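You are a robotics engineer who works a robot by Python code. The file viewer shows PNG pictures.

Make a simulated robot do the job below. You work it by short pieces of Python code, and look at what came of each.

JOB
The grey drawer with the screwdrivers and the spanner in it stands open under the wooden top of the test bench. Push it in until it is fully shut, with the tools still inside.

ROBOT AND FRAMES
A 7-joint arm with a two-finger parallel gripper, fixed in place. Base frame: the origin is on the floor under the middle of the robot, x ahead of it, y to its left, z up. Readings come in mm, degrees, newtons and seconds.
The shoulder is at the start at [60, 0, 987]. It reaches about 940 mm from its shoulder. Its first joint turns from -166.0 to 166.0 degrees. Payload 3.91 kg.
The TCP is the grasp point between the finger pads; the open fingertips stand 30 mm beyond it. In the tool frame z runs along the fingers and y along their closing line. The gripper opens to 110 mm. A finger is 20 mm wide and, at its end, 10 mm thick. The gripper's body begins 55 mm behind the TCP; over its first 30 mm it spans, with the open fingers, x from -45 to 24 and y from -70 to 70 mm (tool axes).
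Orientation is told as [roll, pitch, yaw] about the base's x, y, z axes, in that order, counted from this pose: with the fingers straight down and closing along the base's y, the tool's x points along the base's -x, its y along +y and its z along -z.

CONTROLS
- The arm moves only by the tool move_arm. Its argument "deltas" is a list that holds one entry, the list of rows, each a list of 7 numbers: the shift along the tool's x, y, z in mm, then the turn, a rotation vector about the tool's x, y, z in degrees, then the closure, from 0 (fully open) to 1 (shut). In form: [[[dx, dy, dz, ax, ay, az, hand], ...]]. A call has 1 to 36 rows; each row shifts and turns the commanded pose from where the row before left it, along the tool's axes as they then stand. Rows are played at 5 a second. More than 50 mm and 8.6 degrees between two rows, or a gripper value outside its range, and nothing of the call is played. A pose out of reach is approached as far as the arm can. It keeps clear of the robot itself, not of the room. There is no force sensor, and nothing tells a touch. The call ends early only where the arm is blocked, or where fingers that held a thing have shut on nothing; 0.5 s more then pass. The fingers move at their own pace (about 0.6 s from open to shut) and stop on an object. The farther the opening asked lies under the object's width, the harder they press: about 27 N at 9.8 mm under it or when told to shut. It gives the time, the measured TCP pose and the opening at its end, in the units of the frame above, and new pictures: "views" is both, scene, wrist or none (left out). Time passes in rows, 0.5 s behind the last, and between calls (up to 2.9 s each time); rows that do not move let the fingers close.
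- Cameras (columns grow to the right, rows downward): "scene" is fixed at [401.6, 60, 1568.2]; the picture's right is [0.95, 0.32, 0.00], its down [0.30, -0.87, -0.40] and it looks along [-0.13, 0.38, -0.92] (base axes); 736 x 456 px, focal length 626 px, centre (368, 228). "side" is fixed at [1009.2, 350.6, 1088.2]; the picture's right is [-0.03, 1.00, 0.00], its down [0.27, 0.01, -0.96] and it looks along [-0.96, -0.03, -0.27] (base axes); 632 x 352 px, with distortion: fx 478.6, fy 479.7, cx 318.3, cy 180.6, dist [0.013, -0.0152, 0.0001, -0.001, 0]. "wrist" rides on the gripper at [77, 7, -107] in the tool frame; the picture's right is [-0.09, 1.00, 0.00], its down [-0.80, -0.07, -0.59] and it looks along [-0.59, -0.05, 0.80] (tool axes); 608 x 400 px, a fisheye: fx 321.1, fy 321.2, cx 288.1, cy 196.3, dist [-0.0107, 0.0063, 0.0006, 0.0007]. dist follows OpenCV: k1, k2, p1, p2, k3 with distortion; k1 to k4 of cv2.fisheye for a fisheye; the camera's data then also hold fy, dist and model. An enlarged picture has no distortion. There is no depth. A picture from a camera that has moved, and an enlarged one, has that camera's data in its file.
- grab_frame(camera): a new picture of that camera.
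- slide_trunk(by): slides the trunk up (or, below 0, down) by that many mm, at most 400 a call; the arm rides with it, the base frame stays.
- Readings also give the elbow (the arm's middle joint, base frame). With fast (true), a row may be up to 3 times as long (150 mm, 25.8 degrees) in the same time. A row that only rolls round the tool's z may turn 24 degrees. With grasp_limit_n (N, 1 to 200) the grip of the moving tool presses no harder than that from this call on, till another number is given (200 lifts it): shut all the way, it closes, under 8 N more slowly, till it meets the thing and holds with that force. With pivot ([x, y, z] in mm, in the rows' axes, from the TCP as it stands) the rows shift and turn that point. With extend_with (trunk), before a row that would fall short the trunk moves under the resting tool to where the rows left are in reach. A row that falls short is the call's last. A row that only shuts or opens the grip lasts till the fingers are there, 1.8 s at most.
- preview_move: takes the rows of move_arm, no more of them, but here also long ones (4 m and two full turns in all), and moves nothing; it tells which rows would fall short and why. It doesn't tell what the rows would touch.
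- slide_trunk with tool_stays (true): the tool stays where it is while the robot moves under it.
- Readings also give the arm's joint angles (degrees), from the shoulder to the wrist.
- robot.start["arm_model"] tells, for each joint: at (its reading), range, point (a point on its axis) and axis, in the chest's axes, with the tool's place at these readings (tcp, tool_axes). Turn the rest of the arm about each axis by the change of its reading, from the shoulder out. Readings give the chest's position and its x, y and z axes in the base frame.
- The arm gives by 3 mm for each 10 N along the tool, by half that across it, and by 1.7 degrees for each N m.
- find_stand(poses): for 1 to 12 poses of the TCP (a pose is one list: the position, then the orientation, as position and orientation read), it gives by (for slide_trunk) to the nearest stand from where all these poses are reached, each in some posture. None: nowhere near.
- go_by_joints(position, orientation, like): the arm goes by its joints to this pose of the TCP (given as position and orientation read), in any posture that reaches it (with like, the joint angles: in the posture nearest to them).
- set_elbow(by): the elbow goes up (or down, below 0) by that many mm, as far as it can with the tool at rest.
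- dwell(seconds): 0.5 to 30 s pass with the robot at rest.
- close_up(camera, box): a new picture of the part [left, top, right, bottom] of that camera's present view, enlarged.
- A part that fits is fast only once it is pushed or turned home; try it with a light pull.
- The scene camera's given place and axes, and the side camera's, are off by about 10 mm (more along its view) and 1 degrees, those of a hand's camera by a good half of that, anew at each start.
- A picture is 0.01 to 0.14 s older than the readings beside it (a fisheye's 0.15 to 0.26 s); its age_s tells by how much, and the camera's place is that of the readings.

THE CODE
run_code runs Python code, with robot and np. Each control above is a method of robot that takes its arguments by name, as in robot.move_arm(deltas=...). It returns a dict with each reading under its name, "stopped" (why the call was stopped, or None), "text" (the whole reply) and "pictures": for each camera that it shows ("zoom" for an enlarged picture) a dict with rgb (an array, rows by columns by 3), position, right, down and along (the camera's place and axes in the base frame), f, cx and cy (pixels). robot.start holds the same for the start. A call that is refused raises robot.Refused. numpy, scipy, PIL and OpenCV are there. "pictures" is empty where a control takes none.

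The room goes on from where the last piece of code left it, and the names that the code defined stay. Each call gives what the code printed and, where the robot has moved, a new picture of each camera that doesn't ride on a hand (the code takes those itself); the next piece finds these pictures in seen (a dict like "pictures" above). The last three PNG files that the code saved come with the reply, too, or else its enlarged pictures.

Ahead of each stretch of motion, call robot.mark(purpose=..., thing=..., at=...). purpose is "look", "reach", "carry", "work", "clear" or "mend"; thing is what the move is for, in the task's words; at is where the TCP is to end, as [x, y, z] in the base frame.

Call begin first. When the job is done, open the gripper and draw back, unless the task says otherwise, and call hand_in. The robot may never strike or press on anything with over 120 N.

Request:
begin()

```text
The code runs in /workdir/runs/start0.
time_s: 0.0
position: [316.2, 433.8, 1001.6]
orientation: [0.0, 0.0, 0.0]
grip_width: 110.1
joint angles: [-59.1, 21.3, 0.4, 95.0, -0.1, 63.8, 59.5]
elbow: [149.5, 148.8, 1325.9]
trunk travel left (down, up): [-432.0, 178.0]
chest position: [0.4, 0.2, 987.8]
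chest axes: [[1.0, 0.0004, 0.0], [-0.0004, 1.0, -0.0002], [0.0, 0.0002, 1.0]]
at 0 s; pictures: scene, side
```

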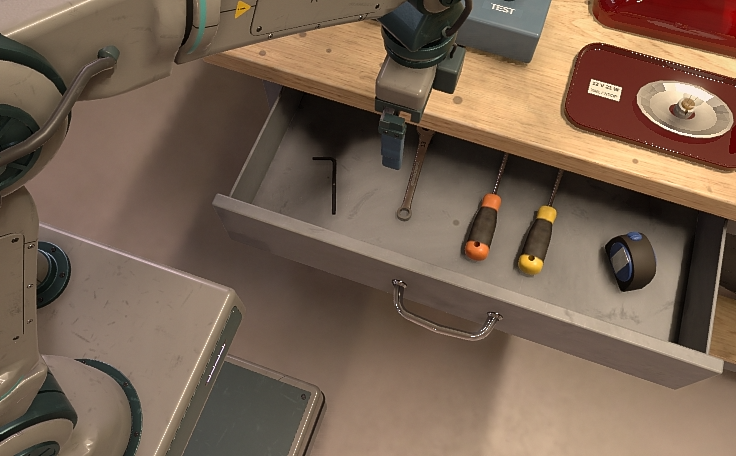

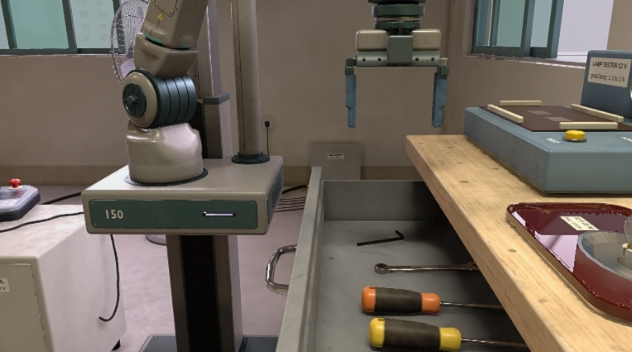

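```python
import pprint
s=robot.start
for k,v in s.items():
    if k!='pictures': print(k, v)
for k,p in s['pictures'].items():
    print(k,{a:b for a,b in p.items() if a!='rgb'})
from PIL import Image
w=robot.grab_frame(camera='wrist')
print(w['text'])
print({a:b for a,b in w['pictures']['wrist'].items() if a!='rgb'})
Image.fromarray(w['pictures']['wrist']['rgb']).resize((1216,800),Image.LANCZOS).save('w0.png')
Image.fromarray(s['pictures']['scene']['rgb']).resize((1472,912),Image.LANCZOS).save('sc0.png')
Image.fromarray(s['pictures']['side']['rgb']).resize((1264,704),Image.LANCZOS).save('sd0.png')
```

```text
stopped None
text time_s: 0.0
position: [316.2, 433.8, 1001.6]
orientation: [0.0, 0.0, 0.0]
grip_width: 110.1
joint angles: [-59.1, 21.3, 0.4, 95.0, -0.1, 63.8, 59.5]
elbow: [149.5, 148.8, 1325.9]
trunk travel left (down, up): [-432.0, 178.0]
chest position: [0.4, 0.2, 987.8]
chest axes: [[1.0, 0.0004, 0.0], [-0.0004, 1.0, -0.0002], [0.0, 0.0002, 1.0]]
time_s 0.0
position [316.2, 433.8, 1001.6]
orientation [0.0, 0.0, 0.0]
grip_width 110.1
joint angles [-59.1, 21.3, 0.4, 95.0, -0.1, 63.8, 59.5]
elbow [149.5, 148.8, 1325.9]
trunk travel left (down, up) [-432.0, 178.0]
chest position [0.4, 0.2, 987.8]
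chest axes [[1.0, 0.0004, 0.0], [-0.0004, 1.0, -0.0002], [0.0, 0.0002, 1.0]]
arm_model {'at': [-59.07, 21.27, 0.39, 94.95, -0.15, 63.78, 59.48], 'range': [[-164.0, 164.0], [-84.0, 118.0], [-147.0, 147.0], [2.0, 147.0], [-164.0, 164.0], [-115.0, 115.0], [-172.0, 172.0]], 'point': [[60.0, -0.2, -159.9], [60.0, -0.2, 0.1], [81.2, 35.2, 106.3], [148.7, 148.3, 340.5], [208.3, 249.2, 325.0], [316.7, 433.2, 219.8], [316.6, 433.2, 149.8]], 'axis': [[0.0, 0.0002, -1.0], [-0.8578, 0.5141, 0.0001], [0.1865, 0.3109, 0.932], [-0.861, 0.5086, 0.0026], [0.4553, 0.7731, -0.4416], [-0.8616, 0.5076, 0.0002], [-0.0001, 0.0002, -1.0]], 'slides': [False, False, False, False, False, False, False], 'tcp': [316.6, 433.2, 14.8], 'tool_axes': [[-1.0, -0.0003, 0.0001], [-0.0003, 1.0, 0.0002], [-0.0001, 0.0002, -1.0]]}
scene {'position': array([ 401.6,   60. , 1568.2]), 'right': array([0.9465, 0.3227, 0.    ]), 'down': array([ 0.2956, -0.8671, -0.4008]), 'along': array([-0.1294,  0.3794, -0.9161]), 'f': 626.4, 'cx': 368.0, 'cy': 228.0, 'age_s': 0.047}
wrist {'position': array([ 239.4,  438.6, 1108.1]), 'right': array([0.088 , 0.9961, 0.0019]), 'down': array([ 0.8017, -0.0718,  0.5933]), 'along': array([ 0.5911, -0.0507, -0.805 ]), 'f': 321.1, 'cx': 288.1, 'cy': 196.3, 'fy': 321.2, 'dist': array([-0.0107,  0.0063,  0.0006,  0.0007]), 'model': 'fisheye', 'age_s': 0.194}
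side {'position': array([1009.2,  350.6, 1088.2]), 'right': array([-0.0269,  0.9996,  0.    ]), 'down': array([ 0.2739,  0.0074, -0.9617]), 'along': array([-0.9614, -0.0258, -0.274 ]), 'f': 478.6, 'cx': 318.3, 'cy': 180.6, 'fy': 479.7, 'dist': array([ 0.013 , -0.0152,  0.0001, -0.001 ,  0.    ]), 'model': 'radial', 'age_s': 0.086}
taken
{'position': array([ 239.4,  438.6, 1108.1]), 'right': array([0.088 , 0.9961, 0.0019]), 'down': array([ 0.8017, -0.0718,  0.5933]), 'along': array([ 0.5911, -0.0507, -0.805 ]), 'f': 321.1, 'cx': 288.1, 'cy': 196.3, 'fy': 321.2, 'dist': array([-0.0107,  0.0063,  0.0006,  0.0007]), 'model': 'fisheye', 'age_s': 0.194}
at 0 s; pictures: w0.png, sc0.png, sd0.png
```

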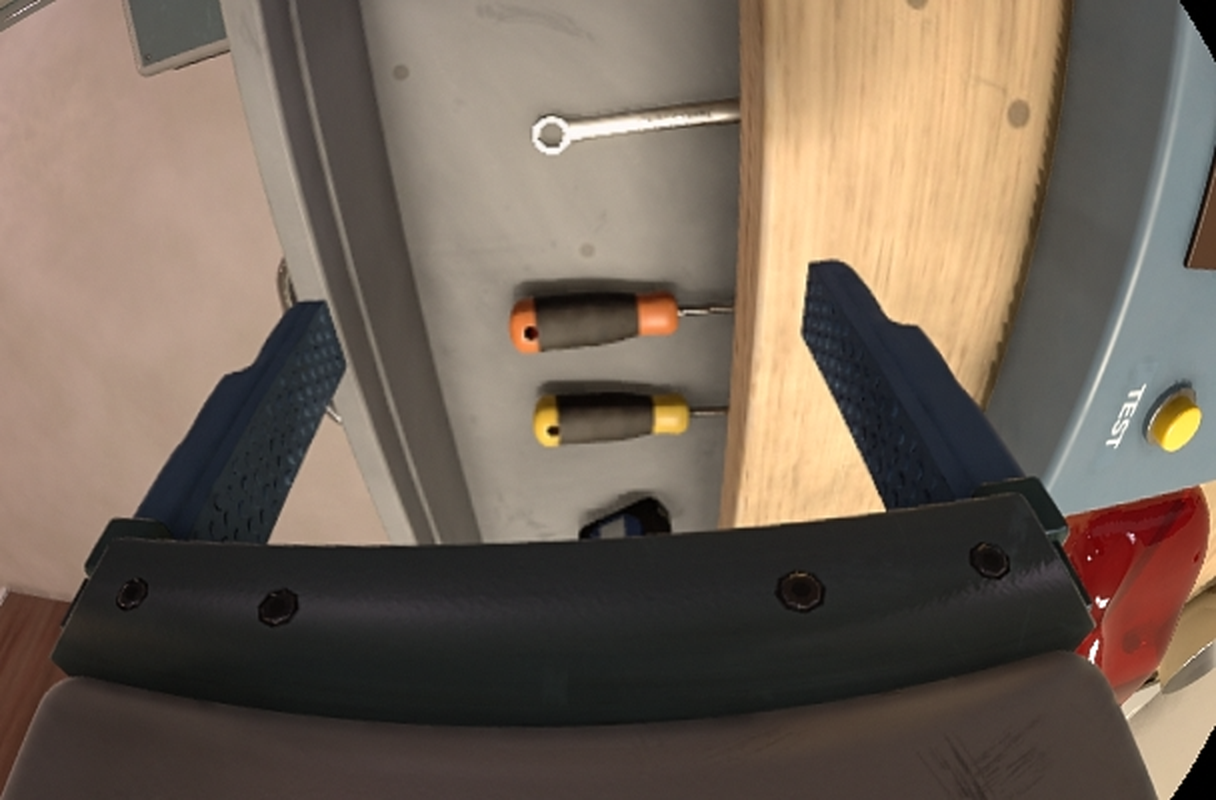

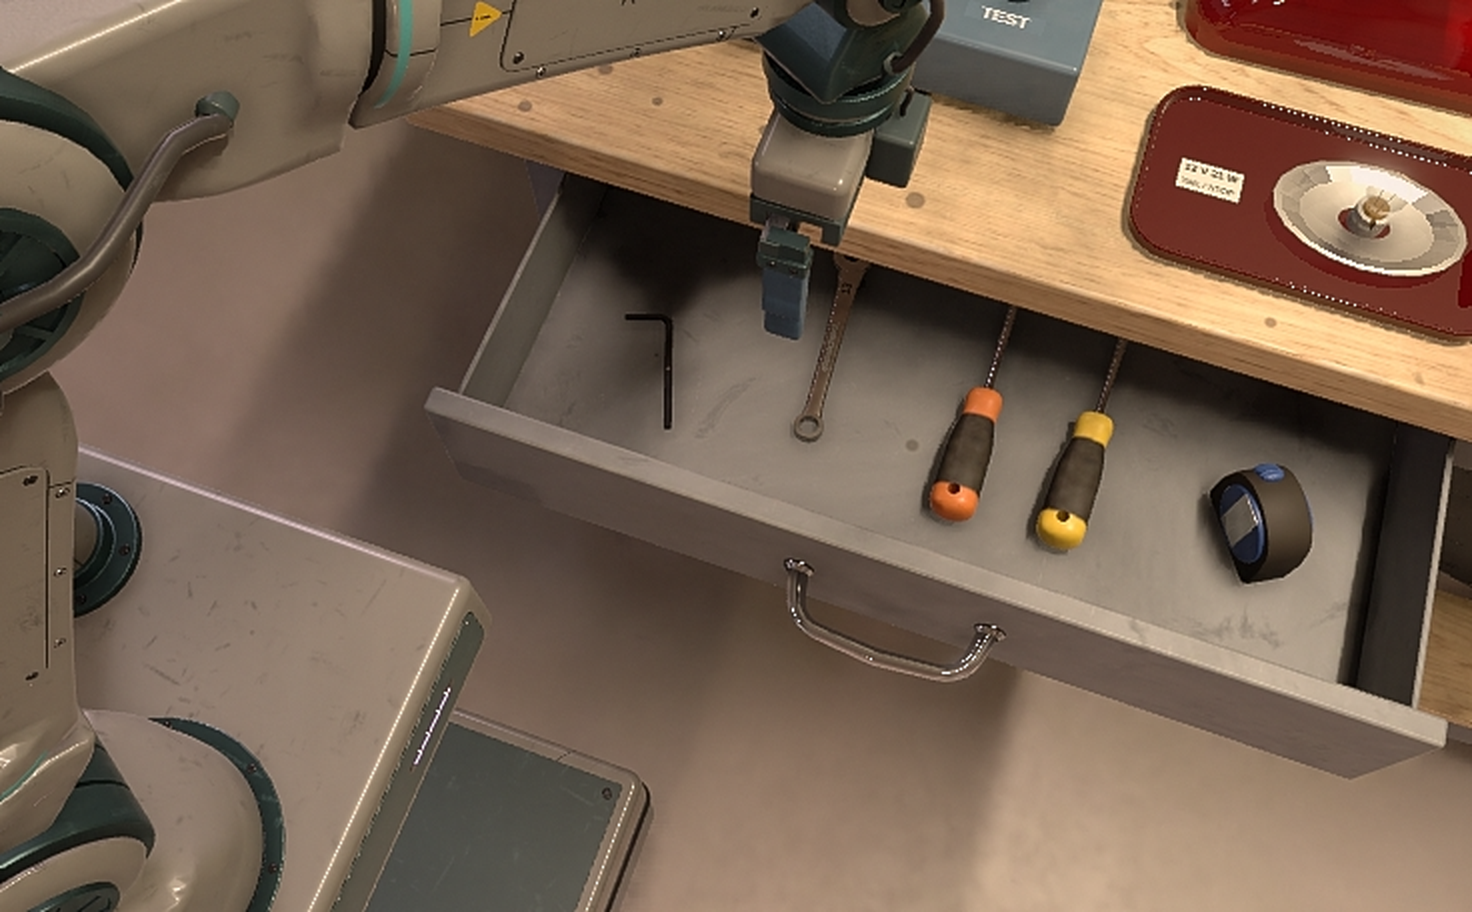

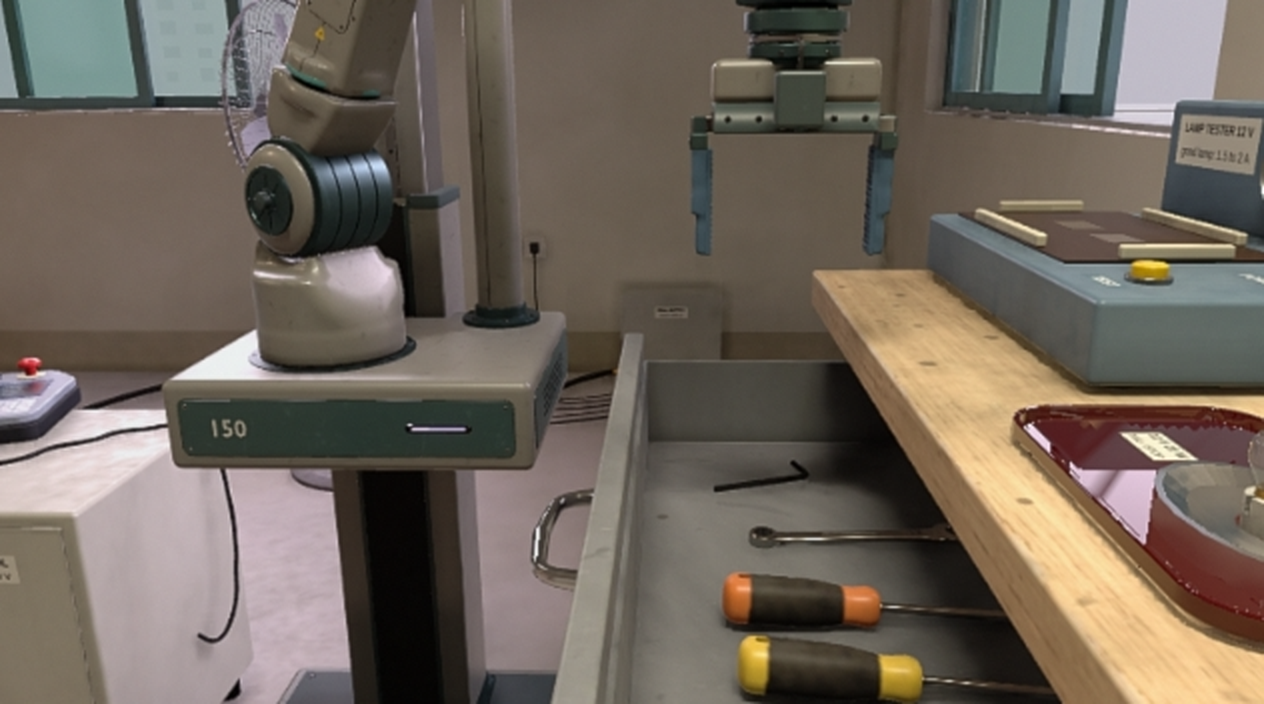

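```python
import cv2
def zoom(cam,box,name):
    r=robot.close_up(camera=cam,box=box)
    p=r['pictures']['zoom']
    Image.fromarray(p['rgb']).save(name)
    print(name,p['rgb'].shape,{a:b for a,b in p.items() if a!='rgb'})
    return p
z1=zoom('scene',[370,250,530,360],'z1.png')
z2=zoom('side',[240,150,440,310],'z2.png')
z3=zoom('scene',[560,180,736,400],'z3.png')
```

```text
z1.png (456, 736, 3) {'position': array([ 401.6,   60. , 1568.2]), 'right': array([0.9465, 0.3227, 0.    ]), 'down': array([ 0.2956, -0.8671, -0.4008]), 'along': array([-0.1294,  0.3794, -0.9161]), 'f': 2596.8, 'cx': 28.1, 'cy': -91.2, 'age_s': 0.047}
z2.png (351, 632, 3) {'position': array([1009.2,  350.6, 1088.2]), 'right': array([-0.0269,  0.9996,  0.    ]), 'down': array([ 0.2739,  0.0074, -0.9617]), 'along': array([-0.9614, -0.0258, -0.274 ]), 'f': 1053.5, 'cx': 268.0, 'cy': 67.2, 'age_s': 0.086}
z3.png (456, 736, 3) {'position': array([ 401.6,   60. , 1568.2]), 'right': array([0.9465, 0.3227, 0.    ]), 'down': array([ 0.2956, -0.8671, -0.4008]), 'along': array([-0.1294,  0.3794, -0.9161]), 'f': 1298.4, 'cx': -26.8, 'cy': 99.5, 'age_s': 0.047}
at 0 s; pictures: z1.png, z2.png, z3.png
```

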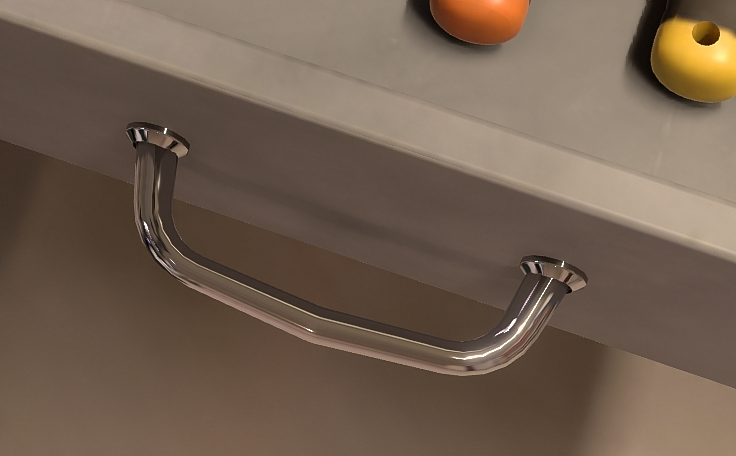

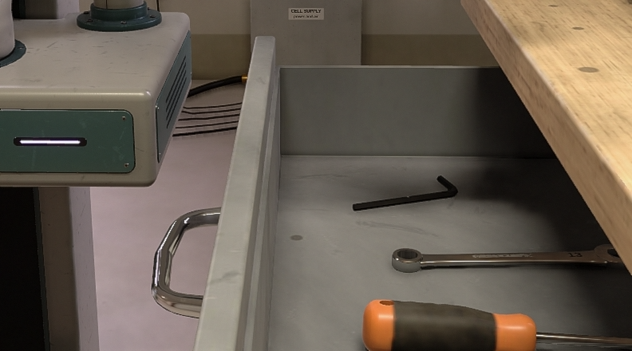

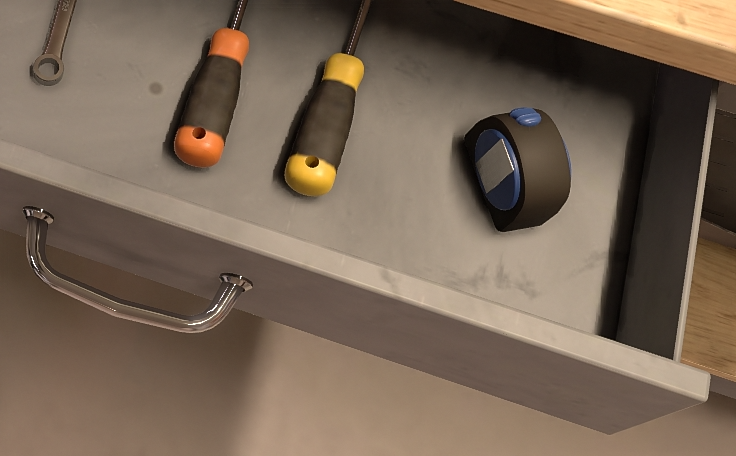

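```python
def ray(p,u,v):
    fy=p.get('fy',p['f'])
    K=np.array([[p['f'],0,p['cx']],[0,fy,p['cy']],[0,0,1.]])
    pt=np.array([[[u,v]]],float)
    if p.get('model')=='fisheye':
        x,y=cv2.fisheye.undistortPoints(pt,K,np.array(p['dist'],float))[0,0]
    elif p.get('model')=='radial':
        x,y=cv2.undistortPoints(pt,K,np.array(p['dist'],float))[0,0]
    else:
        x,y=(u-p['cx'])/p['f'],(v-p['cy'])/fy
    d=np.array(p['right'])*x+np.array(p['down'])*y+np.array(p['along'])
    return np.array(p['position'],float),d/np.linalg.norm(d)
def tri(*rs):
    A=np.zeros((3,3));b=np.zeros(3)
    for o,d in rs:
        M=np.eye(3)-np.outer(d,d);A+=M;b+=M@o
    X=np.linalg.solve(A,b)
    return X.round(1),[round(float(np.linalg.norm(np.cross(X-o,d))),1) for o,d in rs]
def hit(r,ax,val):
    o,d=r; return (o+d*(val-o[ax])/d[ax]).round(1)
def proj(p,X):
    v=np.array(X,float)-p['position']
    c=np.array([v@p['right'],v@p['down'],v@p['along']])
    fy=p.get('fy',p['f'])
    K=np.array([[p['f'],0,p['cx']],[0,fy,p['cy']],[0,0,1.]])
    if p.get('model')=='fisheye':
        return cv2.fisheye.projectPoints(c.reshape(1,1,3),np.zeros(3),np.zeros(3),K,np.array(p['dist'],float))[0][0,0]
    if p.get('model')=='radial':
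        return cv2.projectPoints(c.reshape(1,1,3),np.zeros(3),np.zeros(3),K,np.array(p['dist'],float))[0][0,0]
    return np.array([p['cx']+p['f']*c[0]/c[2],p['cy']+fy*c[1]/c[2]])
SC=s['pictures']['scene'];SD=s['pictures']['side'];WR=w['pictures']['wrist']
print('front top -x outer corner',tri(ray(SC,212.5,202.5),ray(z2,255,37)))
print('front top -x inner corner',tri(ray(SC,217,194),ray(z2,275,37)))
print('ring',tri(ray(SC,404,214),ray(z2,406,255)), tri(ray(SC,404,214),ray(WR,275.5,67)),tri(ray(z2,406,255),ray(WR,275.5,67)))
print('hex end',tri(ray(SC,333.5,214),ray(z2,354,207)))
print('hex corner',tri(ray(SC,334,159),ray(z2,455,191)))
print('handle mid',tri(ray(z1,310,323),ray(z2,162,258)))
print('orange hole',tri(ray(z3,199,133),ray(WR,265,166)),tri(ray(z3,199,133),ray(z2,387,302)))
print('bench corner',tri(ray(SC,206,55),ray(SD,406.5,135.5)))
print('fingertip -y',tri(ray(SC,391,167),ray(SD,352,127)))
for y in(-60,60):
    X=[316.2,433.8+y,971.6]
    print(proj(SC,X),proj(SD,X),proj(WR,X))
z4=zoom('scene',[330,60,490,180],'z4.png')
z5=zoom('side',[320,30,480,150],'z5.png')
z6=zoom('scene',[180,30,380,260],'z6.png')
```

```text
front top -x outer corner (array([106.8, 318.7, 860.5]), [4.2, 4.2])
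front top -x inner corner (array([106.1, 334.3, 859.5]), [1.9, 1.9])
ring (array([328.9, 431. , 758.2]), [1.5, 1.5]) (array([323.9, 422.7, 770.6]), [7.2, 7.2]) (array([322.1, 424.2, 754.7]), [6.2, 6.2])
hex end (array([233. , 400.1, 753. ]), [2.2, 2.2])
hex corner (array([203. , 484.1, 755.2]), [2.1, 2.1])
handle mid (array([418.6, 273. , 798.5]), [3.8, 3.8])
orange hole (array([432.4, 400.4, 792.1]), [7.2, 7.2]) (array([438.3, 408.7, 780.6]), [2.3, 2.3])
bench corner (array([ 25.2, 504.6, 904.6]), [2.9, 2.9])
fingertip -y (array([317.9, 381.9, 972.8]), [0.9, 0.9])
[386.91475964 174.10100372] [346.99394855 127.30047003] [175.85058215 167.74495148]
[419.31052087  87.24692042] [429.79227739 127.66558075] [410.14087632 149.88139787]
z4.png (456, 736, 3) {'position': array([ 401.6,   60. , 1568.2]), 'right': array([0.9465, 0.3227, 0.    ]), 'down': array([ 0.2956, -0.8671, -0.4008]), 'along': array([-0.1294,  0.3794, -0.9161]), 'f': 2380.4, 'cx': 208.4, 'cy': 638.4, 'age_s': 0.047}
z5.png (351, 632, 3) {'position': array([1009.2,  350.6, 1088.2]), 'right': array([-0.0269,  0.9996,  0.    ]), 'down': array([ 0.2739,  0.0074, -0.9617]), 'along': array([-0.9614, -0.0258, -0.274 ]), 'f': 1405.4, 'cx': 76.0, 'cy': 440.7, 'age_s': 0.086}
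z6.png (456, 736, 3) {'position': array([ 401.6,   60. , 1568.2]), 'right': array([0.9465, 0.3227, 0.    ]), 'down': array([ 0.2956, -0.8671, -0.4008]), 'along': array([-0.1294,  0.3794, -0.9161]), 'f': 1242.0, 'cx': 542.5, 'cy': 392.6, 'age_s': 0.047}
at 0 s; pictures: z4.png, z5.png, z6.png
```

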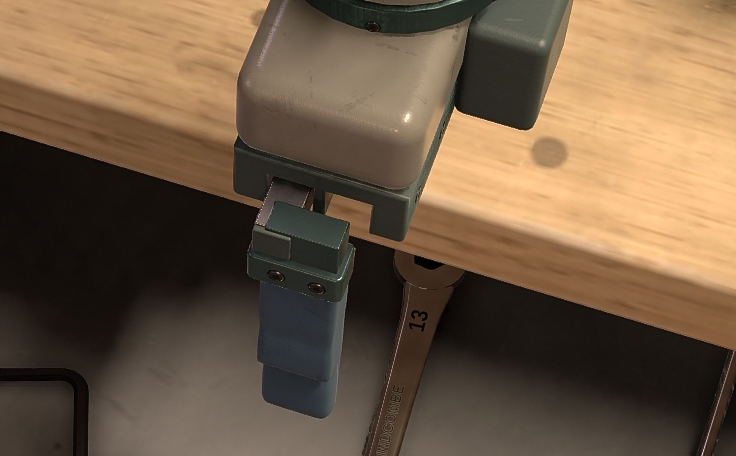

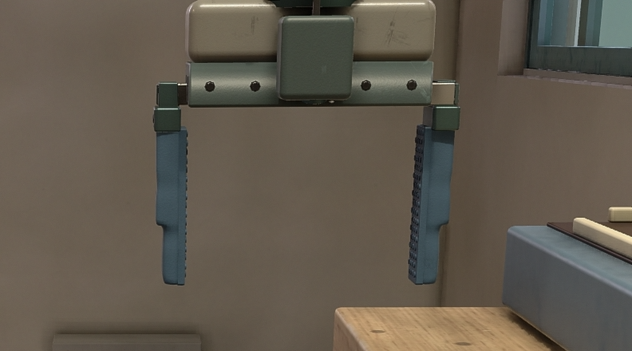

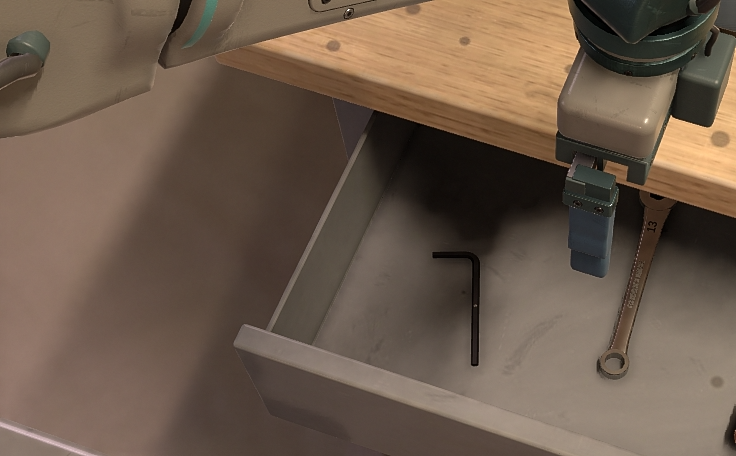

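```python
for nm,r in [('TL',ray(z6,234,345)),('TLin',ray(z6,243,324)),('TR',ray(z3,707,401)),('TRin',ray(z3,711,373)),('sideL near',ray(z6,268,330)),('sideL far',ray(z6,374,112)),('sideR near',ray(z3,678,361)),('sideR far',ray(z3,716,82))]:
    print(nm,hit(r,2,860),hit(r,2,850),hit(r,2,838))
print('BR',hit(ray(z3,609,434),1,320),'BL',hit(ray(z6,270,415),1,318))
print('bench top edge', hit(ray(SC,206,55),2,903),hit(ray(SC,735,203),2,903), hit(ray(SD,406.5,135.5),2,903),hit(ray(SD,572,351),2,903))
print('front top side', hit(ray(z2,255,37),2,860),hit(ray(z2,193,350),2,860))
print('handle feet',hit(ray(z1,158,136),1,319),hit(ray(z1,555,270),1,319))
z7=zoom('scene',[230,60,350,140],'z7.png')
z8=zoom('scene',[640,200,736,390],'z8.png')
z9=zoom('side',[380,120,560,260],'z9.png')
for n,p in(('z7',z7),('z8',z8),('z9',z9)):
    Image.fromarray((255*(p['rgb']/255.)**0.55).astype(np.uint8)).save(n+'.png')
```

```text
TL [106.1 321.4 860. ] [101.9 325.1 850. ] [ 96.9 329.5 838. ]
TLin [105.3 336.9 860. ] [101.2 340.8 850. ] [ 96.1 345.5 838. ]
TR [734.4 312.9 860. ] [739.  316.5 850. ] [744.7 320.8 838. ]
TRin [734.8 329.1 860. ] [739.5 332.9 850. ] [745.1 337.4 838. ]
sideL near [122.2 338.1 860. ] [118.2 342.  850. ] [113.5 346.7 838. ]
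sideL far [123.1 516.  860. ] [119.2 522.4 850. ] [114.5 530.1 838. ]
sideR near [717.  329.9 860. ] [721.4 333.7 850. ] [726.8 338.3 838. ]
sideR far [719.  507.7 860. ] [723.4 514.  850. ] [728.8 521.6 838. ]
BR [741.2 320.  724.2] BL [109.5 318.  755.1]
bench top edge [ 25.1 502.2 903. ] [707.1 505.7 903. ] [  8.4 509.7 903. ] [744.6 503.  903. ]
front top side [112.  315.1 860. ] [629.3 309.9 860. ]
handle feet [356.1 319.  797.6] [484.5 319.  792. ]
z7.png (456, 736, 3) {'position': array([ 401.6,   60. , 1568.2]), 'right': array([0.9465, 0.3227, 0.    ]), 'down': array([ 0.2956, -0.8671, -0.4008]), 'along': array([-0.1294,  0.3794, -0.9161]), 'f': 3570.6, 'cx': 812.6, 'cy': 957.6, 'age_s': 0.047}
z8.png (456, 736, 3) {'position': array([ 401.6,   60. , 1568.2]), 'right': array([0.9465, 0.3227, 0.    ]), 'down': array([ 0.2956, -0.8671, -0.4008]), 'along': array([-0.1294,  0.3794, -0.9161]), 'f': 1503.4, 'cx': -147.2, 'cy': 67.2, 'age_s': 0.047}
z9.png (351, 632, 3) {'position': array([1009.2,  350.6, 1088.2]), 'right': array([-0.0269,  0.9996,  0.    ]), 'down': array([ 0.2739,  0.0074, -0.9617]), 'along': array([-0.9614, -0.0258, -0.274 ]), 'f': 1203.2, 'cx': -65.2, 'cy': 151.8, 'age_s': 0.086}
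at 0 s; pictures: z7.png, z8.png, z9.png
```

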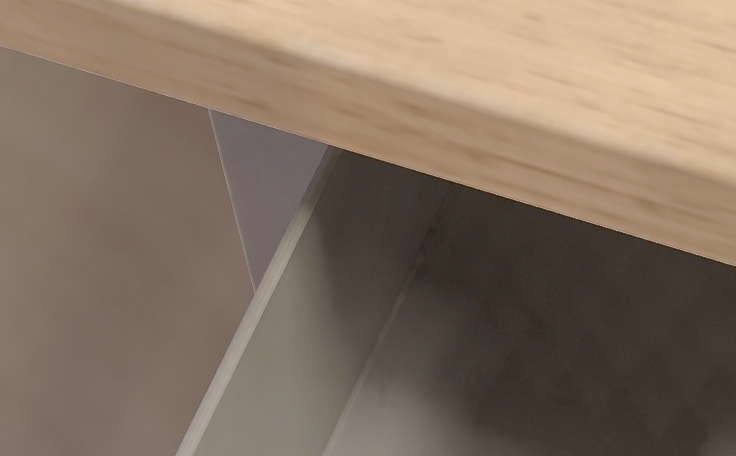

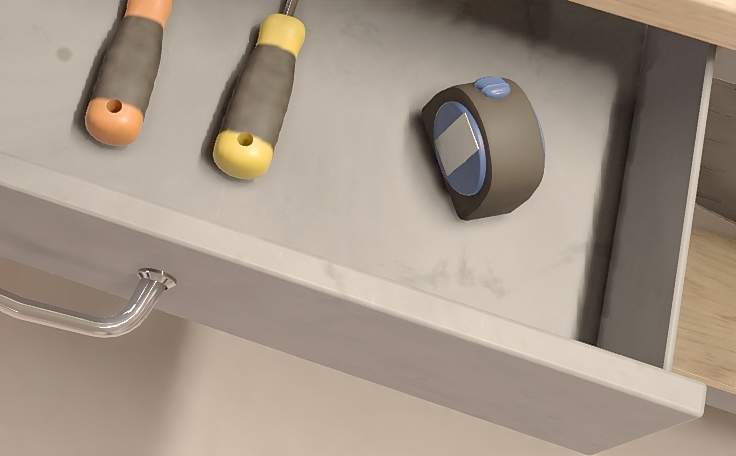

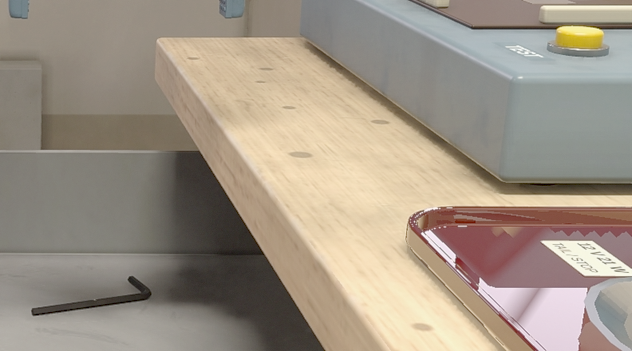

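```python
from scipy.optimize import least_squares
from scipy.spatial.transform import Rotation as Ro
par=dict(psi=0,x0=106,x1=734,y0=315,y1=332,zt=858,zb=740,by=500,bz=900,bzb=862,bx=25,hx=420,hy=270,hz=798,hw=64,
 rx=328,ry=428,rz=758,ex=233,ey=400,ez=753,cx=203,cy=484,sx0=118,sx1=722,sz=838,ox=436,oy=404,oz=782,tx=400,ty=640,tz=965,kx=400,ky=530,k2x=90,k2y=530)
keys=list(par)
def adj(r,d):
    return r[0]+d[:3],Ro.from_rotvec(np.radians(d[3:])).apply(r[1])
def P(q,x,y,z):
    c,s_=np.cos(np.radians(q['psi'])),np.sin(np.radians(q['psi']))
    x-=420;y-=400
    return np.array([420+c*x-s_*y,400+s_*x+c*y,z])
pts=[ (0,ray(z6,234,345),lambda q:P(q,q['x0'],q['y0'],q['zt'])),(1,ray(z2,255,37),lambda q:P(q,q['x0'],q['y0'],q['zt'])),
 (0,ray(z6,243,324),lambda q:P(q,q['x0'],q['y1'],q['zt'])),(1,ray(z2,275,37),lambda q:P(q,q['x0'],q['y1'],q['zt'])),
 (0,ray(z3,707,401),lambda q:P(q,q['x1'],q['y0'],q['zt'])),(0,ray(z3,711,373),lambda q:P(q,q['x1'],q['y1'],q['zt'])),
 (0,ray(z3,609,434),lambda q:P(q,q['x1'],q['y0'],q['zb'])),(0,ray(z6,270,415),lambda q:P(q,q['x0'],q['y0'],q['zb'])),
 (0,ray(z1,158,136),lambda q:P(q,q['hx']-q['hw'],q['y0']-1,q['hz'])),(0,ray(z1,555,270),lambda q:P(q,q['hx']+q['hw'],q['y0']-1,q['hz'])),
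 (0,ray(z1,310,323),lambda q:P(q,q['hx'],q['hy'],q['hz'])),(1,ray(z2,163,256),lambda q:P(q,q['hx'],q['hy'],q['hz'])),
 (0,ray(z6,613,362),lambda q:P(q,q['rx'],q['ry'],q['rz'])),(1,ray(z2,406,254),lambda q:P(q,q['rx'],q['ry'],q['rz'])),(2,ray(WR,275.5,67),lambda q:P(q,q['rx'],q['ry'],q['rz'])),
 (0,ray(z6,474,365),lambda q:P(q,q['ex'],q['ey'],q['ez'])),(1,ray(z2,353,207),lambda q:P(q,q['ex'],q['ey'],q['ez'])),
 (0,ray(z3,199,133),lambda q:P(q,q['ox'],q['oy'],q['oz'])),(1,ray(z2,387,302),lambda q:P(q,q['ox'],q['oy'],q['oz'])),(2,ray(WR,265,166),lambda q:P(q,q['ox'],q['oy'],q['oz'])),
 (0,ray(z4,549,152),lambda q:P(q,q['kx'],q['ky'],q['bz'])),(1,ray(z9,301,154),lambda q:P(q,q['kx'],q['ky'],q['bz'])),(2,ray(WR,509,57),lambda q:P(q,q['kx'],q['ky'],q['bz'])),
 (1,ray(z9,580,31),lambda q:P(q,q['tx'],q['ty'],q['tz'])),(2,ray(WR,590,212),lambda q:P(q,q['tx'],q['ty'],q['tz'])),
 (1,ray(z9,157,38),lambda q:P(q,q['bx'],q['by'],q['bz'])),(1,ray(z9,156,82),lambda q:P(q,q['bx'],q['by'],q['bzb'])),(0,ray(z6,217,63),lambda q:P(q,q['bx'],q['by'],q['bzb'])),
 (1,ray(z5,174,284),lambda q:np.array([324.2,373.8,971.6])),(1,ray(z5,427,284),lambda q:np.array([324.2,493.8,971.6])),(0,ray(z4,298,412),lambda q:np.array([316.2,368.8,971.6])),
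]
lines=[(1,ray(z2,193,350),lambda q:(P(q,0,q['y0'],q['zt']),P(q,700,q['y0'],q['zt']))),
 (2,ray(WR,111,2),lambda q:(P(q,0,q['y0'],q['zt']),P(q,700,q['y0'],q['zt']))),
 (2,ray(WR,193,270),lambda q:(P(q,0,q['y0'],q['zt']),P(q,700,q['y0'],q['zt']))),
 (2,ray(WR,370,2),lambda q:(P(q,0,q['by'],q['bzb']),P(q,700,q['by'],q['bzb']))),
 (2,ray(WR,360.5,262),lambda q:(P(q,0,q['by'],q['bzb']),P(q,700,q['by'],q['bzb']))),
 (0,ray(z3,735,86),lambda q:(P(q,0,q['by'],q['bzb']),P(q,700,q['by'],q['bzb']))),
 (0,ray(z7,735,265),lambda q:(P(q,0,q['by'],q['bzb']),P(q,700,q['by'],q['bzb']))),
 (1,ray(z9,326,350),lambda q:(P(q,0,q['by'],q['bzb']),P(q,700,q['by'],q['bzb']))),
 (0,ray(z6,268,330),lambda q:(P(q,q['sx0'],300,q['sz']),P(q,q['sx0'],500,q['sz']))),
 (0,ray(z6,374,112),lambda q:(P(q,q['sx0'],300,q['sz']),P(q,q['sx0'],500,q['sz']))),
 (1,ray(z2,282,66),lambda q:(P(q,q['sx0'],300,q['sz']),P(q,q['sx0'],500,q['sz']))),
 (1,ray(z2,495,67),lambda q:(P(q,q['sx0'],300,q['sz']),P(q,q['sx0'],500,q['sz']))),
 (0,ray(z3,678,361),lambda q:(P(q,q['sx1'],300,q['sz']),P(q,q['sx1'],500,q['sz']))),
 (0,ray(z3,716,82),lambda q:(P(q,q['sx1'],300,q['sz']),P(q,q['sx1'],500,q['sz']))),
]
def res(v):
    D=v[:18].reshape(3,6);q=dict(zip(keys,v[18:]));out=[]
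    for c,r,f in pts:
        o,d=adj(r,D[c]);out+=list(np.cross(f(q)-o,d))
    for c,r,f in lines:
        o,d=adj(r,D[c]);a,b=f(q);n=np.cross(b-a,d);out.append((a-o)@n/np.linalg.norm(n))
    out+=list((D/np.array([[7]*3+[.7]*3]*2+[[4]*3+[.4]*3])).ravel())
    return np.array(out)
sol=least_squares(res,np.r_[np.zeros(18),[par[k] for k in keys]])
D=sol.x[:18].reshape(3,6);Q=dict(zip(keys,sol.x[18:]))
sd=np.sqrt(np.diag(np.linalg.pinv(sol.jac.T@sol.jac)))[18:]
print(D.round(2));print({k:(round(Q[k],1),round(e,1)) for k,e in zip(keys,sd)});print(np.abs(sol.fun).max(),sol.cost)
# leg's outer vertical edge
for y in (510,520,530,540,550,560):
    print(y,hit(adj(ray(z7,208,108),D[0]),1,y),hit(adj(ray(z7,254,290),D[0]),1,y))
```

```text
code5:52: RuntimeWarning: invalid value encountered in sqrt
  sd=np.sqrt(np.diag(np.linalg.pinv(sol.jac.T@sol.jac)))[18:]
[[-21.77   3.62 -29.01   0.29  -1.73   0.55]
 [-52.02  14.98 -15.2   -0.98   0.57   1.37]
 [ 53.55  -9.76 -33.7    0.86   1.6   -0.55]]
{'psi': (np.float64(0.3), np.float64(0.3)), 'x0': (np.float64(119.6), np.float64(2.2)), 'x1': (np.float64(719.3), np.float64(3.2)), 'y0': (np.float64(313.4), np.float64(1.2)), 'y1': (np.float64(327.1), np.float64(1.2)), 'zt': (np.float64(867.2), np.float64(1.4)), 'zb': (np.float64(755.7), np.float64(2.7)), 'by': (np.float64(486.7), np.float64(1.3)), 'bz': (np.float64(907.9), np.float64(1.2)), 'bzb': (np.float64(878.6), np.float64(1.6)), 'bx': (np.float64(30.8), np.float64(3.0)), 'hx': (np.float64(415.5), np.float64(1.4)), 'hy': (np.float64(273.5), np.float64(1.5)), 'hz': (np.float64(813.5), np.float64(1.8)), 'hw': (np.float64(60.4), np.float64(0.8)), 'rx': (np.float64(341.3), np.float64(1.5)), 'ry': (np.float64(416.6), np.float64(1.3)), 'rz': (np.float64(784.5), np.float64(1.8)), 'ex': (np.float64(241.2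), np.float64(1.9)), 'ey': (np.float64(387.6), np.float64(1.4)), 'ez': (np.float64(771.4), np.float64(2.0)), 'cx': (np.float64(115928.2), np.float64(0.0)), 'cy': (np.float64(-3328.7), np.float64(nan)), 'sx0': (np.float64(126.7), np.float64(2.2)), 'sx1': (np.float64(712.5), np.float64(3.2)), 'sz': (np.float64(845.9), np.float64(1.5)), 'ox': (np.float64(438.2), np.float64(1.6)), 'oy': (np.float64(397.5), np.float64(1.2)), 'oz': (np.float64(801.7), np.float64(1.7)), 'tx': (np.float64(405.1), np.float64(1.9)), 'ty': (np.float64(624.4), np.float64(1.9)), 'tz': (np.float64(970.8), np.float64(1.3)), 'kx': (np.float64(336.6), np.float64(1.5)), 'ky': (np.float64(535.6), np.float64(1.4)), 'k2x': (np.float64(-119317.4), np.float64(0.0)), 'k2y': (np.float64(-53842.2), np.float64(0.0))}
20.405439665773898 1181.790252265216
510 [ 94.3 510.  843.7] [ 96.9 510.  769.7]
520 [ 87.9 520.  828.2] [ 90.6 520.  752.5]
530 [ 81.5 530.  812.6] [ 84.2 530.  735.3]
540 [ 75.1 540.  797. ] [ 77.9 540.  718. ]
550 [ 68.7 550.  781.4] [ 71.5 550.  700.8]
560 [ 62.3 560.  765.8] [ 65.2 560.  683.5]
at 0 s; pictures: none, as the robot has not moved
```

```python
print(hit(ray(z4,549,152),2,903),hit(ray(z9,301,154),2,903),hit(ray(WR,509,57),2,903),hit(ray(z9,381,122),2,903))
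pts[21]=(1,ray(z9,381,122),pts[21][2])
for k in('cx','cy','k2x','k2y'): par.pop(k)
keys=list(par)
import copy
pts_all=list(pts)
pts=[p for i,p in enumerate(pts_all) if i not in (20,)]
sol=least_squares(res,np.r_[np.zeros(18),[par[k] for k in keys]])
D=sol.x[:18].reshape(3,6);Q=dict(zip(keys,sol.x[18:]))
sd=np.sqrt(np.diag(np.linalg.pinv(sol.jac.T@sol.jac)))[18:]
print(D.round(2));print({k:(float(round(Q[k],1)),float(round(e,1))) for k,e in zip(keys,sd)});print(np.abs(sol.fun).max(),sol.cost)
print(np.linalg.norm(sol.fun[:3*len(pts)].reshape(-1,3),axis=1).round(1),sol.fun[3*len(pts):-18].round(1))
for y in (510,520,530,540,550,560):
    print(y,hit(adj(ray(z7,208,108),D[0]),1,y),hit(adj(ray(z7,254,290),D[0]),1,y))
```

```text
[358.2 540.6 903. ] [358.4 537.6 903. ] [278.1 598.2 903. ] [285.1 605.8 903. ]
[[-2.16 -7.93  2.7  -0.44 -0.16  0.42]
 [-7.09 -1.62 -2.9  -0.47  0.05  0.38]
 [ 6.16  1.76 -8.38  0.09  0.06  0.04]]
{'psi': (-0.3, 0.3), 'x0': (103.2, 2.3), 'x1': (734.4, 3.2), 'y0': (304.7, 1.2), 'y1': (321.1, 1.2), 'zt': (858.0, 1.4), 'zb': (740.8, 2.7), 'by': (498.4, 1.3), 'bz': (900.5, 1.4), 'bzb': (862.6, 1.7), 'bx': (1.3, 3.2), 'hx': (417.9, 1.4), 'hy': (263.0, 1.5), 'hz': (799.6, 1.8), 'hw': (63.8, 0.8), 'rx': (324.5, 1.7), 'ry': (420.2, 1.3), 'rz': (756.9, 2.0), 'ex': (229.9, 2.0), 'ey': (386.6, 1.4), 'ez': (751.3, 2.1), 'sx0': (109.3, 2.4), 'sx1': (727.6, 3.2), 'sz': (832.7, 1.6), 'ox': (435.1, 1.7), 'oy': (398.2, 1.3), 'oz': (779.0, 1.8), 'tx': (373.0, 2.2), 'ty': (661.4, 2.1), 'tz': (972.7, 1.4), 'kx': (282.0, 2.1), 'ky': (595.0, 1.8)}
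2.095223710723449 10.989685990579975
[0.7 0.7 0.6 0.7 0.1 0.3 0.5 0.2 0.7 0.6 1.2 0.3 0.2 0.3 0.4 0.1 0.1 0.5
 0.2 0.6 0.2 0.2 0.1 0.1 0.3 0.5 0.3 1.  0.9 0.3] [-0.1  0.1  0.9  0.4 -0.9  0.7 -0.2 -0.1  0.3 -0.3 -0.2  0.2  0.3 -0.3]
510 [ 82.3 510.  846.7] [ 82.2 510.  767.6]
520 [ 75.4 520.  830.9] [ 75.3 520.  750. ]
530 [ 68.4 530.  815.1] [ 68.4 530.  732.5]
540 [ 61.5 540.  799.2] [ 61.4 540.  715. ]
550 [ 54.6 550.  783.4] [ 54.5 550.  697.4]
560 [ 47.7 560.  767.6] [ 47.6 560.  679.9]
at 0 s; pictures: none, as the robot has not moved
```

```python
R0=np.diag([-1.,1,-1])
def Rm(o): return Ro.from_euler('xyz',o,degrees=True).as_matrix()@R0
def rows_from(p,R,way):
    rows=[]
    for q,o,h in way:
        Rn=Rm(o);q=np.array(q,float)
        rows.append([float(a) for a in list(R.T@(q-p))+list(np.degrees(Ro.from_matrix(R.T@Rn).as_rotvec()))+[h]])
        p,R=q,Rn
    return rows
ROLL=68
zt=Rm([ROLL,0,0])[:,2]
bar=np.array([417.5,263,799.6])
contact=bar-36*zt
pre=contact+[0,-22,0]
print(contact,pre)
p0=np.array(s['position'])
B=[p0,np.array([365,320,1000.]),np.array([pre[0],pre[1]-5,930.]),pre]
N=18;way=[]
for i in range(1,N+1):
    t=i/N;u=t*t*(3-2*t)
    q=(1-u)**3*B[0]+3*u*(1-u)**2*B[1]+3*u*u*(1-u)*B[2]+u**3*B[3]
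    way.append((q,[ROLL*u,0,0],min(1.,t*2)))
rows=rows_from(p0,Rm([0,0,0]),way)
for (q,o,h),r in zip(way,rows):
    print(q.round(0),round(o[0]),'tip',(q+30*Rm(o)[:,2]).round(0),round(np.linalg.norm(r[:3]),1),round(np.linalg.norm(r[3:6]),1))
full=rows+rows_from(pre,Rm([ROLL,0,0]),[(pre+[0,d,0],[ROLL,0,0],1) for d in range(30,300,30)])
print(robot.preview_move(deltas=[rows])['text'])
print(robot.preview_move(deltas=[full]))
```

```text
[417.5        229.62138124 813.08583736] [417.5        207.62138124 813.08583736]
[ 318.  431. 1002.] 1 tip [318. 431. 972.] 3.3 0.6
[ 321.  422. 1001.] 2 tip [321. 423. 971.] 9.4 1.7
[ 327.  409. 1000.] 5 tip [327. 411. 970.] 14.8 2.7
[335. 391. 998.] 9 tip [335. 395. 968.] 19.4 3.5
[344. 370. 994.] 13 tip [344. 377. 964.] 23.2 4.2
[354. 347. 987.] 18 tip [354. 356. 958.] 26.1 4.8
[365. 323. 978.] 23 tip [365. 334. 950.] 28.0 5.2
[375. 299. 965.] 28 tip [375. 313. 939.] 28.9 5.5
[385. 276. 951.] 34 tip [385. 293. 926.] 28.8 5.6
[394. 256. 933.] 40 tip [394. 275. 910.] 28.0 5.6
[402. 239. 914.] 45 tip [402. 261. 893.] 26.5 5.5
[408. 226. 894.] 50 tip [408. 249. 875.] 24.7 5.2
[412. 217. 874.] 55 tip [412. 242. 857.] 22.5 4.8
[415. 211. 855.] 59 tip [415. 237. 840.] 20.1 4.2
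[417. 208. 838.] 63 tip [417. 235. 825.] 17.1 3.5
[417. 208. 825.] 66 tip [417. 235. 813.] 13.4 2.7
[417. 208. 816.] 67 tip [417. 235. 805.] 8.7 1.7
[418. 208. 813.] 68 tip [418. 235. 802.] 3.1 0.6
every row is in reach
{'stopped': None, 'text': 'every row is in reach', 'every row is in reach': '', 'pictures': {}}
at 0 s; pictures: scene, side
```

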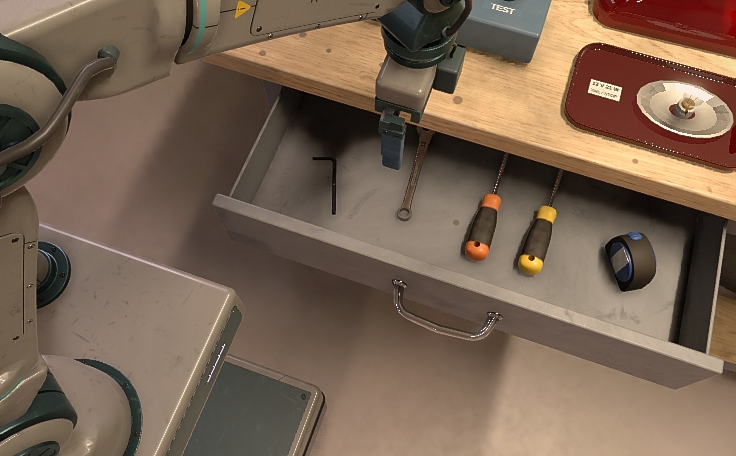

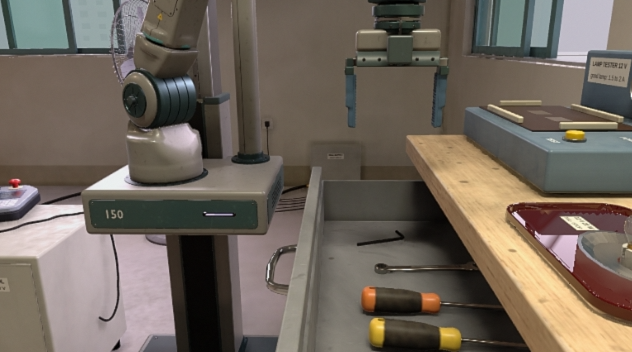

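```python
robot.mark(purpose='reach',thing='handle of the grey drawer',at=[float(a) for a in pre])
r=robot.move_arm(deltas=[rows],views='wrist')
print(r['text'])
W1=r['pictures']['wrist']
Image.fromarray(W1['rgb']).resize((1216,800),Image.LANCZOS).save('w1.png')
za=zoom('side',[200,220,330,310],'za.png')
zb=zoom('scene',[360,270,530,400],'zb.png')
```

```text
time_s: 4.0
position: [418.0, 207.2, 812.8]
orientation: [67.8, 0.0, 0.1]
grip_width: 0.0
joint angles: [-1.3, 43.8, 1.8, 131.1, 90.3, 66.4, -84.4]
elbow: [351.7, 8.6, 1235.8]
joints allow a turn about the tool's z of: [250.0, -80.0]
trunk travel left (down, up): [-432.0, 178.0]
chest position: [0.4, 0.1, 987.6]
chest axes: [[1.0, 0.0, 0.0], [0.0, 1.0, -0.0002], [0.0, 0.0002, 1.0]]
za.png (351, 632, 3) {'position': array([1009.2,  350.6, 1088.2]), 'right': array([-0.0269,  0.9996,  0.    ]), 'down': array([ 0.2739,  0.0074, -0.9617]), 'along': array([-0.9614, -0.0258, -0.274 ]), 'f': 1873.9, 'cx': 524.2, 'cy': -153.9, 'age_s': 0.084}
zb.png (456, 736, 3) {'position': array([ 401.6,   60. , 1568.2]), 'right': array([0.9465, 0.3227, 0.    ]), 'down': array([ 0.2956, -0.8671, -0.4008]), 'along': array([-0.1294,  0.3794, -0.9161]), 'f': 2197.3, 'cx': 97.9, 'cy': -147.3, 'age_s': 0.044}
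at 4 s; pictures: scene, side, w1.png, za.png, zb.png
```

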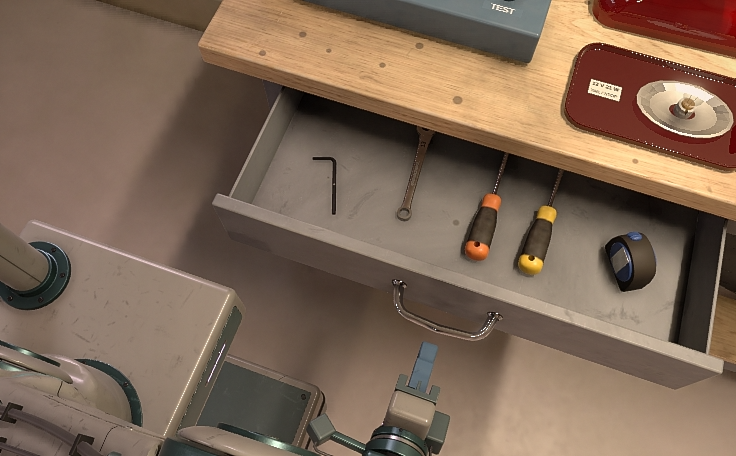

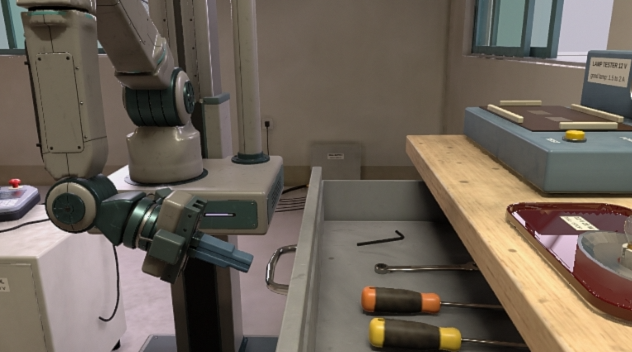

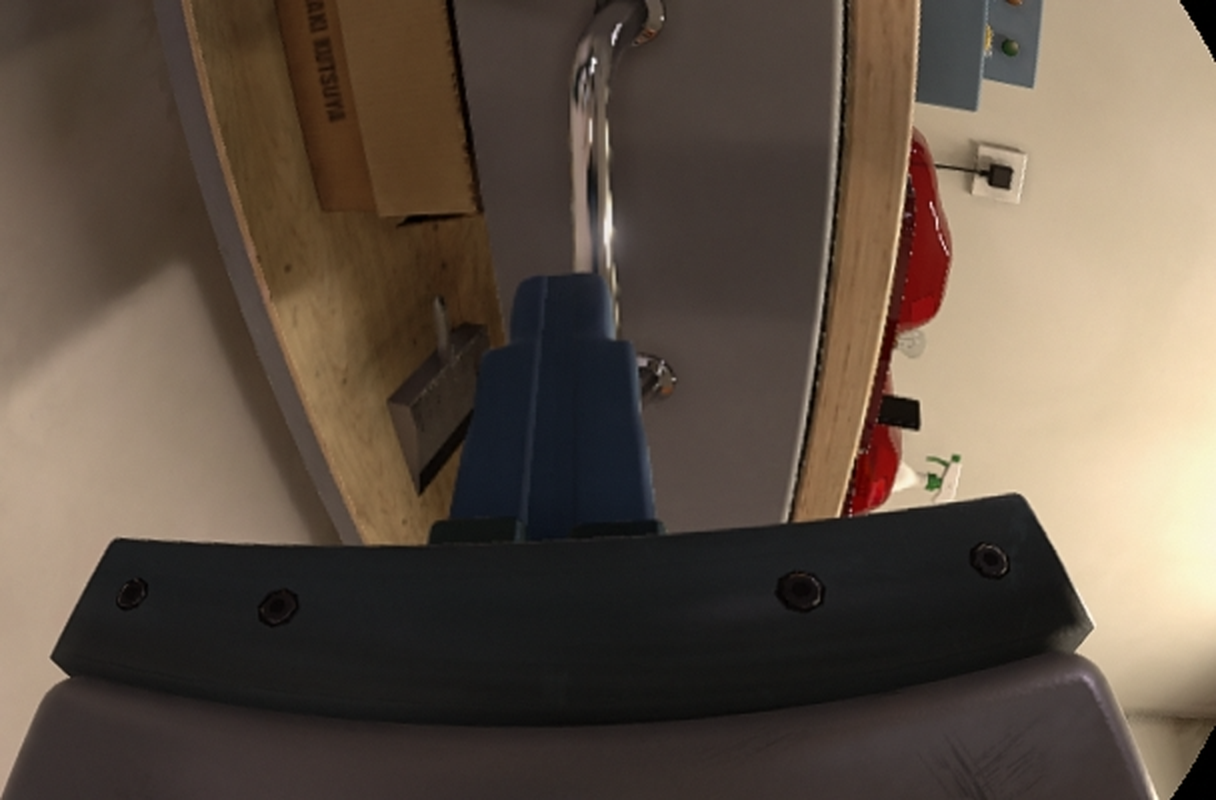

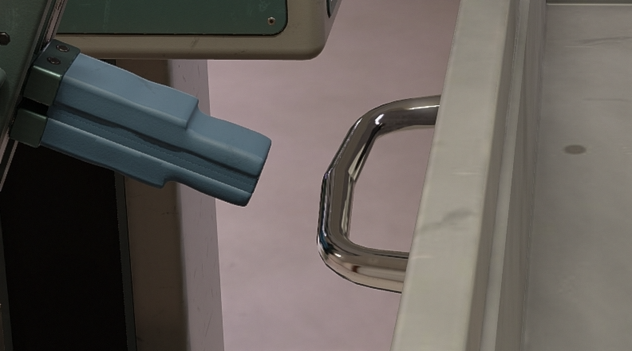

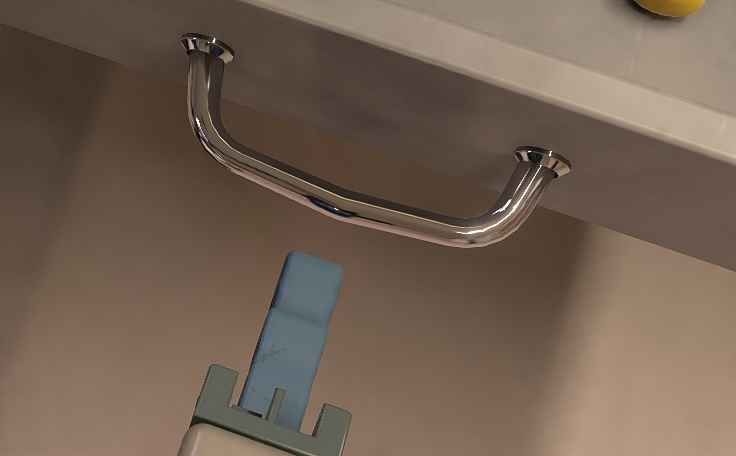

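```python
Rn=Rm(r['orientation']);tip=np.array(r['position'])+30*Rn[:,2]
print('tip',tip)
print('tip from side', hit(adj(ray(za,258,170),D[1]),0,418), 'bar', hit(adj(ray(za,339,177),D[1]),0,418))
print('tip top from scene',hit(adj(ray(zb,318,258),D[0]),2,tip[2]+9), tip+10*Rn[:,1])
print('bar tri',tri(adj(ray(za,339,177),D[1]),adj(ray(zb,337,203),D[0])))
print('feet wrist',tri(ray(W1,330,189),adj(ray(zb,543,159),D[0])),tri(ray(W1,322,5),adj(ray(zb,208,46),D[0])))
print('bar wrist',hit(ray(W1,296,107),1,263), proj(W1,bar)*2, proj(W1,tip+[-10,0,0])*2)
print('lower shelf frame edge', [hit(ray(W1,u/2,v/2),1,550) for u,v in((182,0),(270,300),(360,540))])
```

```text
tip [417.95152155 234.97607524 801.4647764 ]
tip from side [418.  235.8 804. ] bar [418.  263.6 801.6]
tip top from scene [415.4 239.4 810.5] [417.94492699 238.75447735 810.72348224]
bar tri (array([416.2, 263.2, 800.6]), [0.2, 0.2])
feet wrist (array([482.2, 302.2, 801.2]), [0.9, 0.9]) (array([352.2, 304.2, 799.7]), [2.2, 2.2])
bar wrist [402.8 263.  794.5] [613.01280558 264.03959679] [578.9158113  277.95829051]
lower shelf frame edge [array([266.7, 550. , 237.8]), array([638.6, 550. , 250. ]), array([1078.3,  550. ,  231.6])]
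at 4 s; pictures: none, as the robot has not moved
```

```python
cur=pre.copy();O=[ROLL,0,0]
def push(steps,views='wrist'):
    global cur
    way=[];q=cur.copy()
    for d in steps:
        q=q+[0,d,0];way.append((q,O,1.))
    r=robot.move_arm(deltas=[rows_from(cur,Rm(O),way)],views=views)
    cur=q
    print('commanded',cur.round(1));print(r['text'])
    return r
steps=[4,7,8,8,10,13,16,17,17,17,17,17,17,16,14,12,9,5]
print(sum(steps))
robot.mark(purpose='work',thing='grey drawer',at=[float(a) for a in cur+[0,sum(steps),0]])
r=push(steps)
W2=r['pictures']['wrist']
Image.fromarray(W2['rgb']).resize((1216,800),Image.LANCZOS).save('w2.png')
zc=zoom('scene',[220,50,380,170],'zc.png')
zd=zoom('side',[370,130,560,320],'zd.png')
```

```text
224
commanded [417.5 431.6 813.1]
time_s: 8.0
position: [418.2, 431.1, 813.9]
orientation: [67.7, 0.0, 0.0]
grip_width: 0.0
joint angles: [-21.2, 48.1, 15.2, 117.8, 115.3, 50.6, -80.8]
elbow: [344.5, 119.0, 1211.7]
joints allow a turn about the tool's z of: [330.0, -100.0]
trunk travel left (down, up): [-432.0, 178.0]
chest position: [0.5, -0.1, 987.6]
chest axes: [[1.0, -0.0002, -0.0001], [0.0002, 1.0, 0.0], [0.0001, 0.0, 1.0]]
zc.png (456, 736, 3) {'position': array([ 401.6,   60. , 1568.2]), 'right': array([0.9465, 0.3227, 0.    ]), 'down': array([ 0.2956, -0.8671, -0.4008]), 'along': array([-0.1294,  0.3794, -0.9161]), 'f': 2380.4, 'cx': 626.4, 'cy': 676.4, 'age_s': 0.052}
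zd.png (351, 632, 3) {'position': array([1009.2,  350.6, 1088.2]), 'right': array([-0.0269,  0.9996,  0.    ]), 'down': array([ 0.2739,  0.0074, -0.9617]), 'along': array([-0.9614, -0.0258, -0.274 ]), 'f': 887.3, 'cx': 44.1, 'cy': 93.5, 'age_s': 0.091}
at 8 s; pictures: scene, side, w2.png, zc.png, zd.png
```

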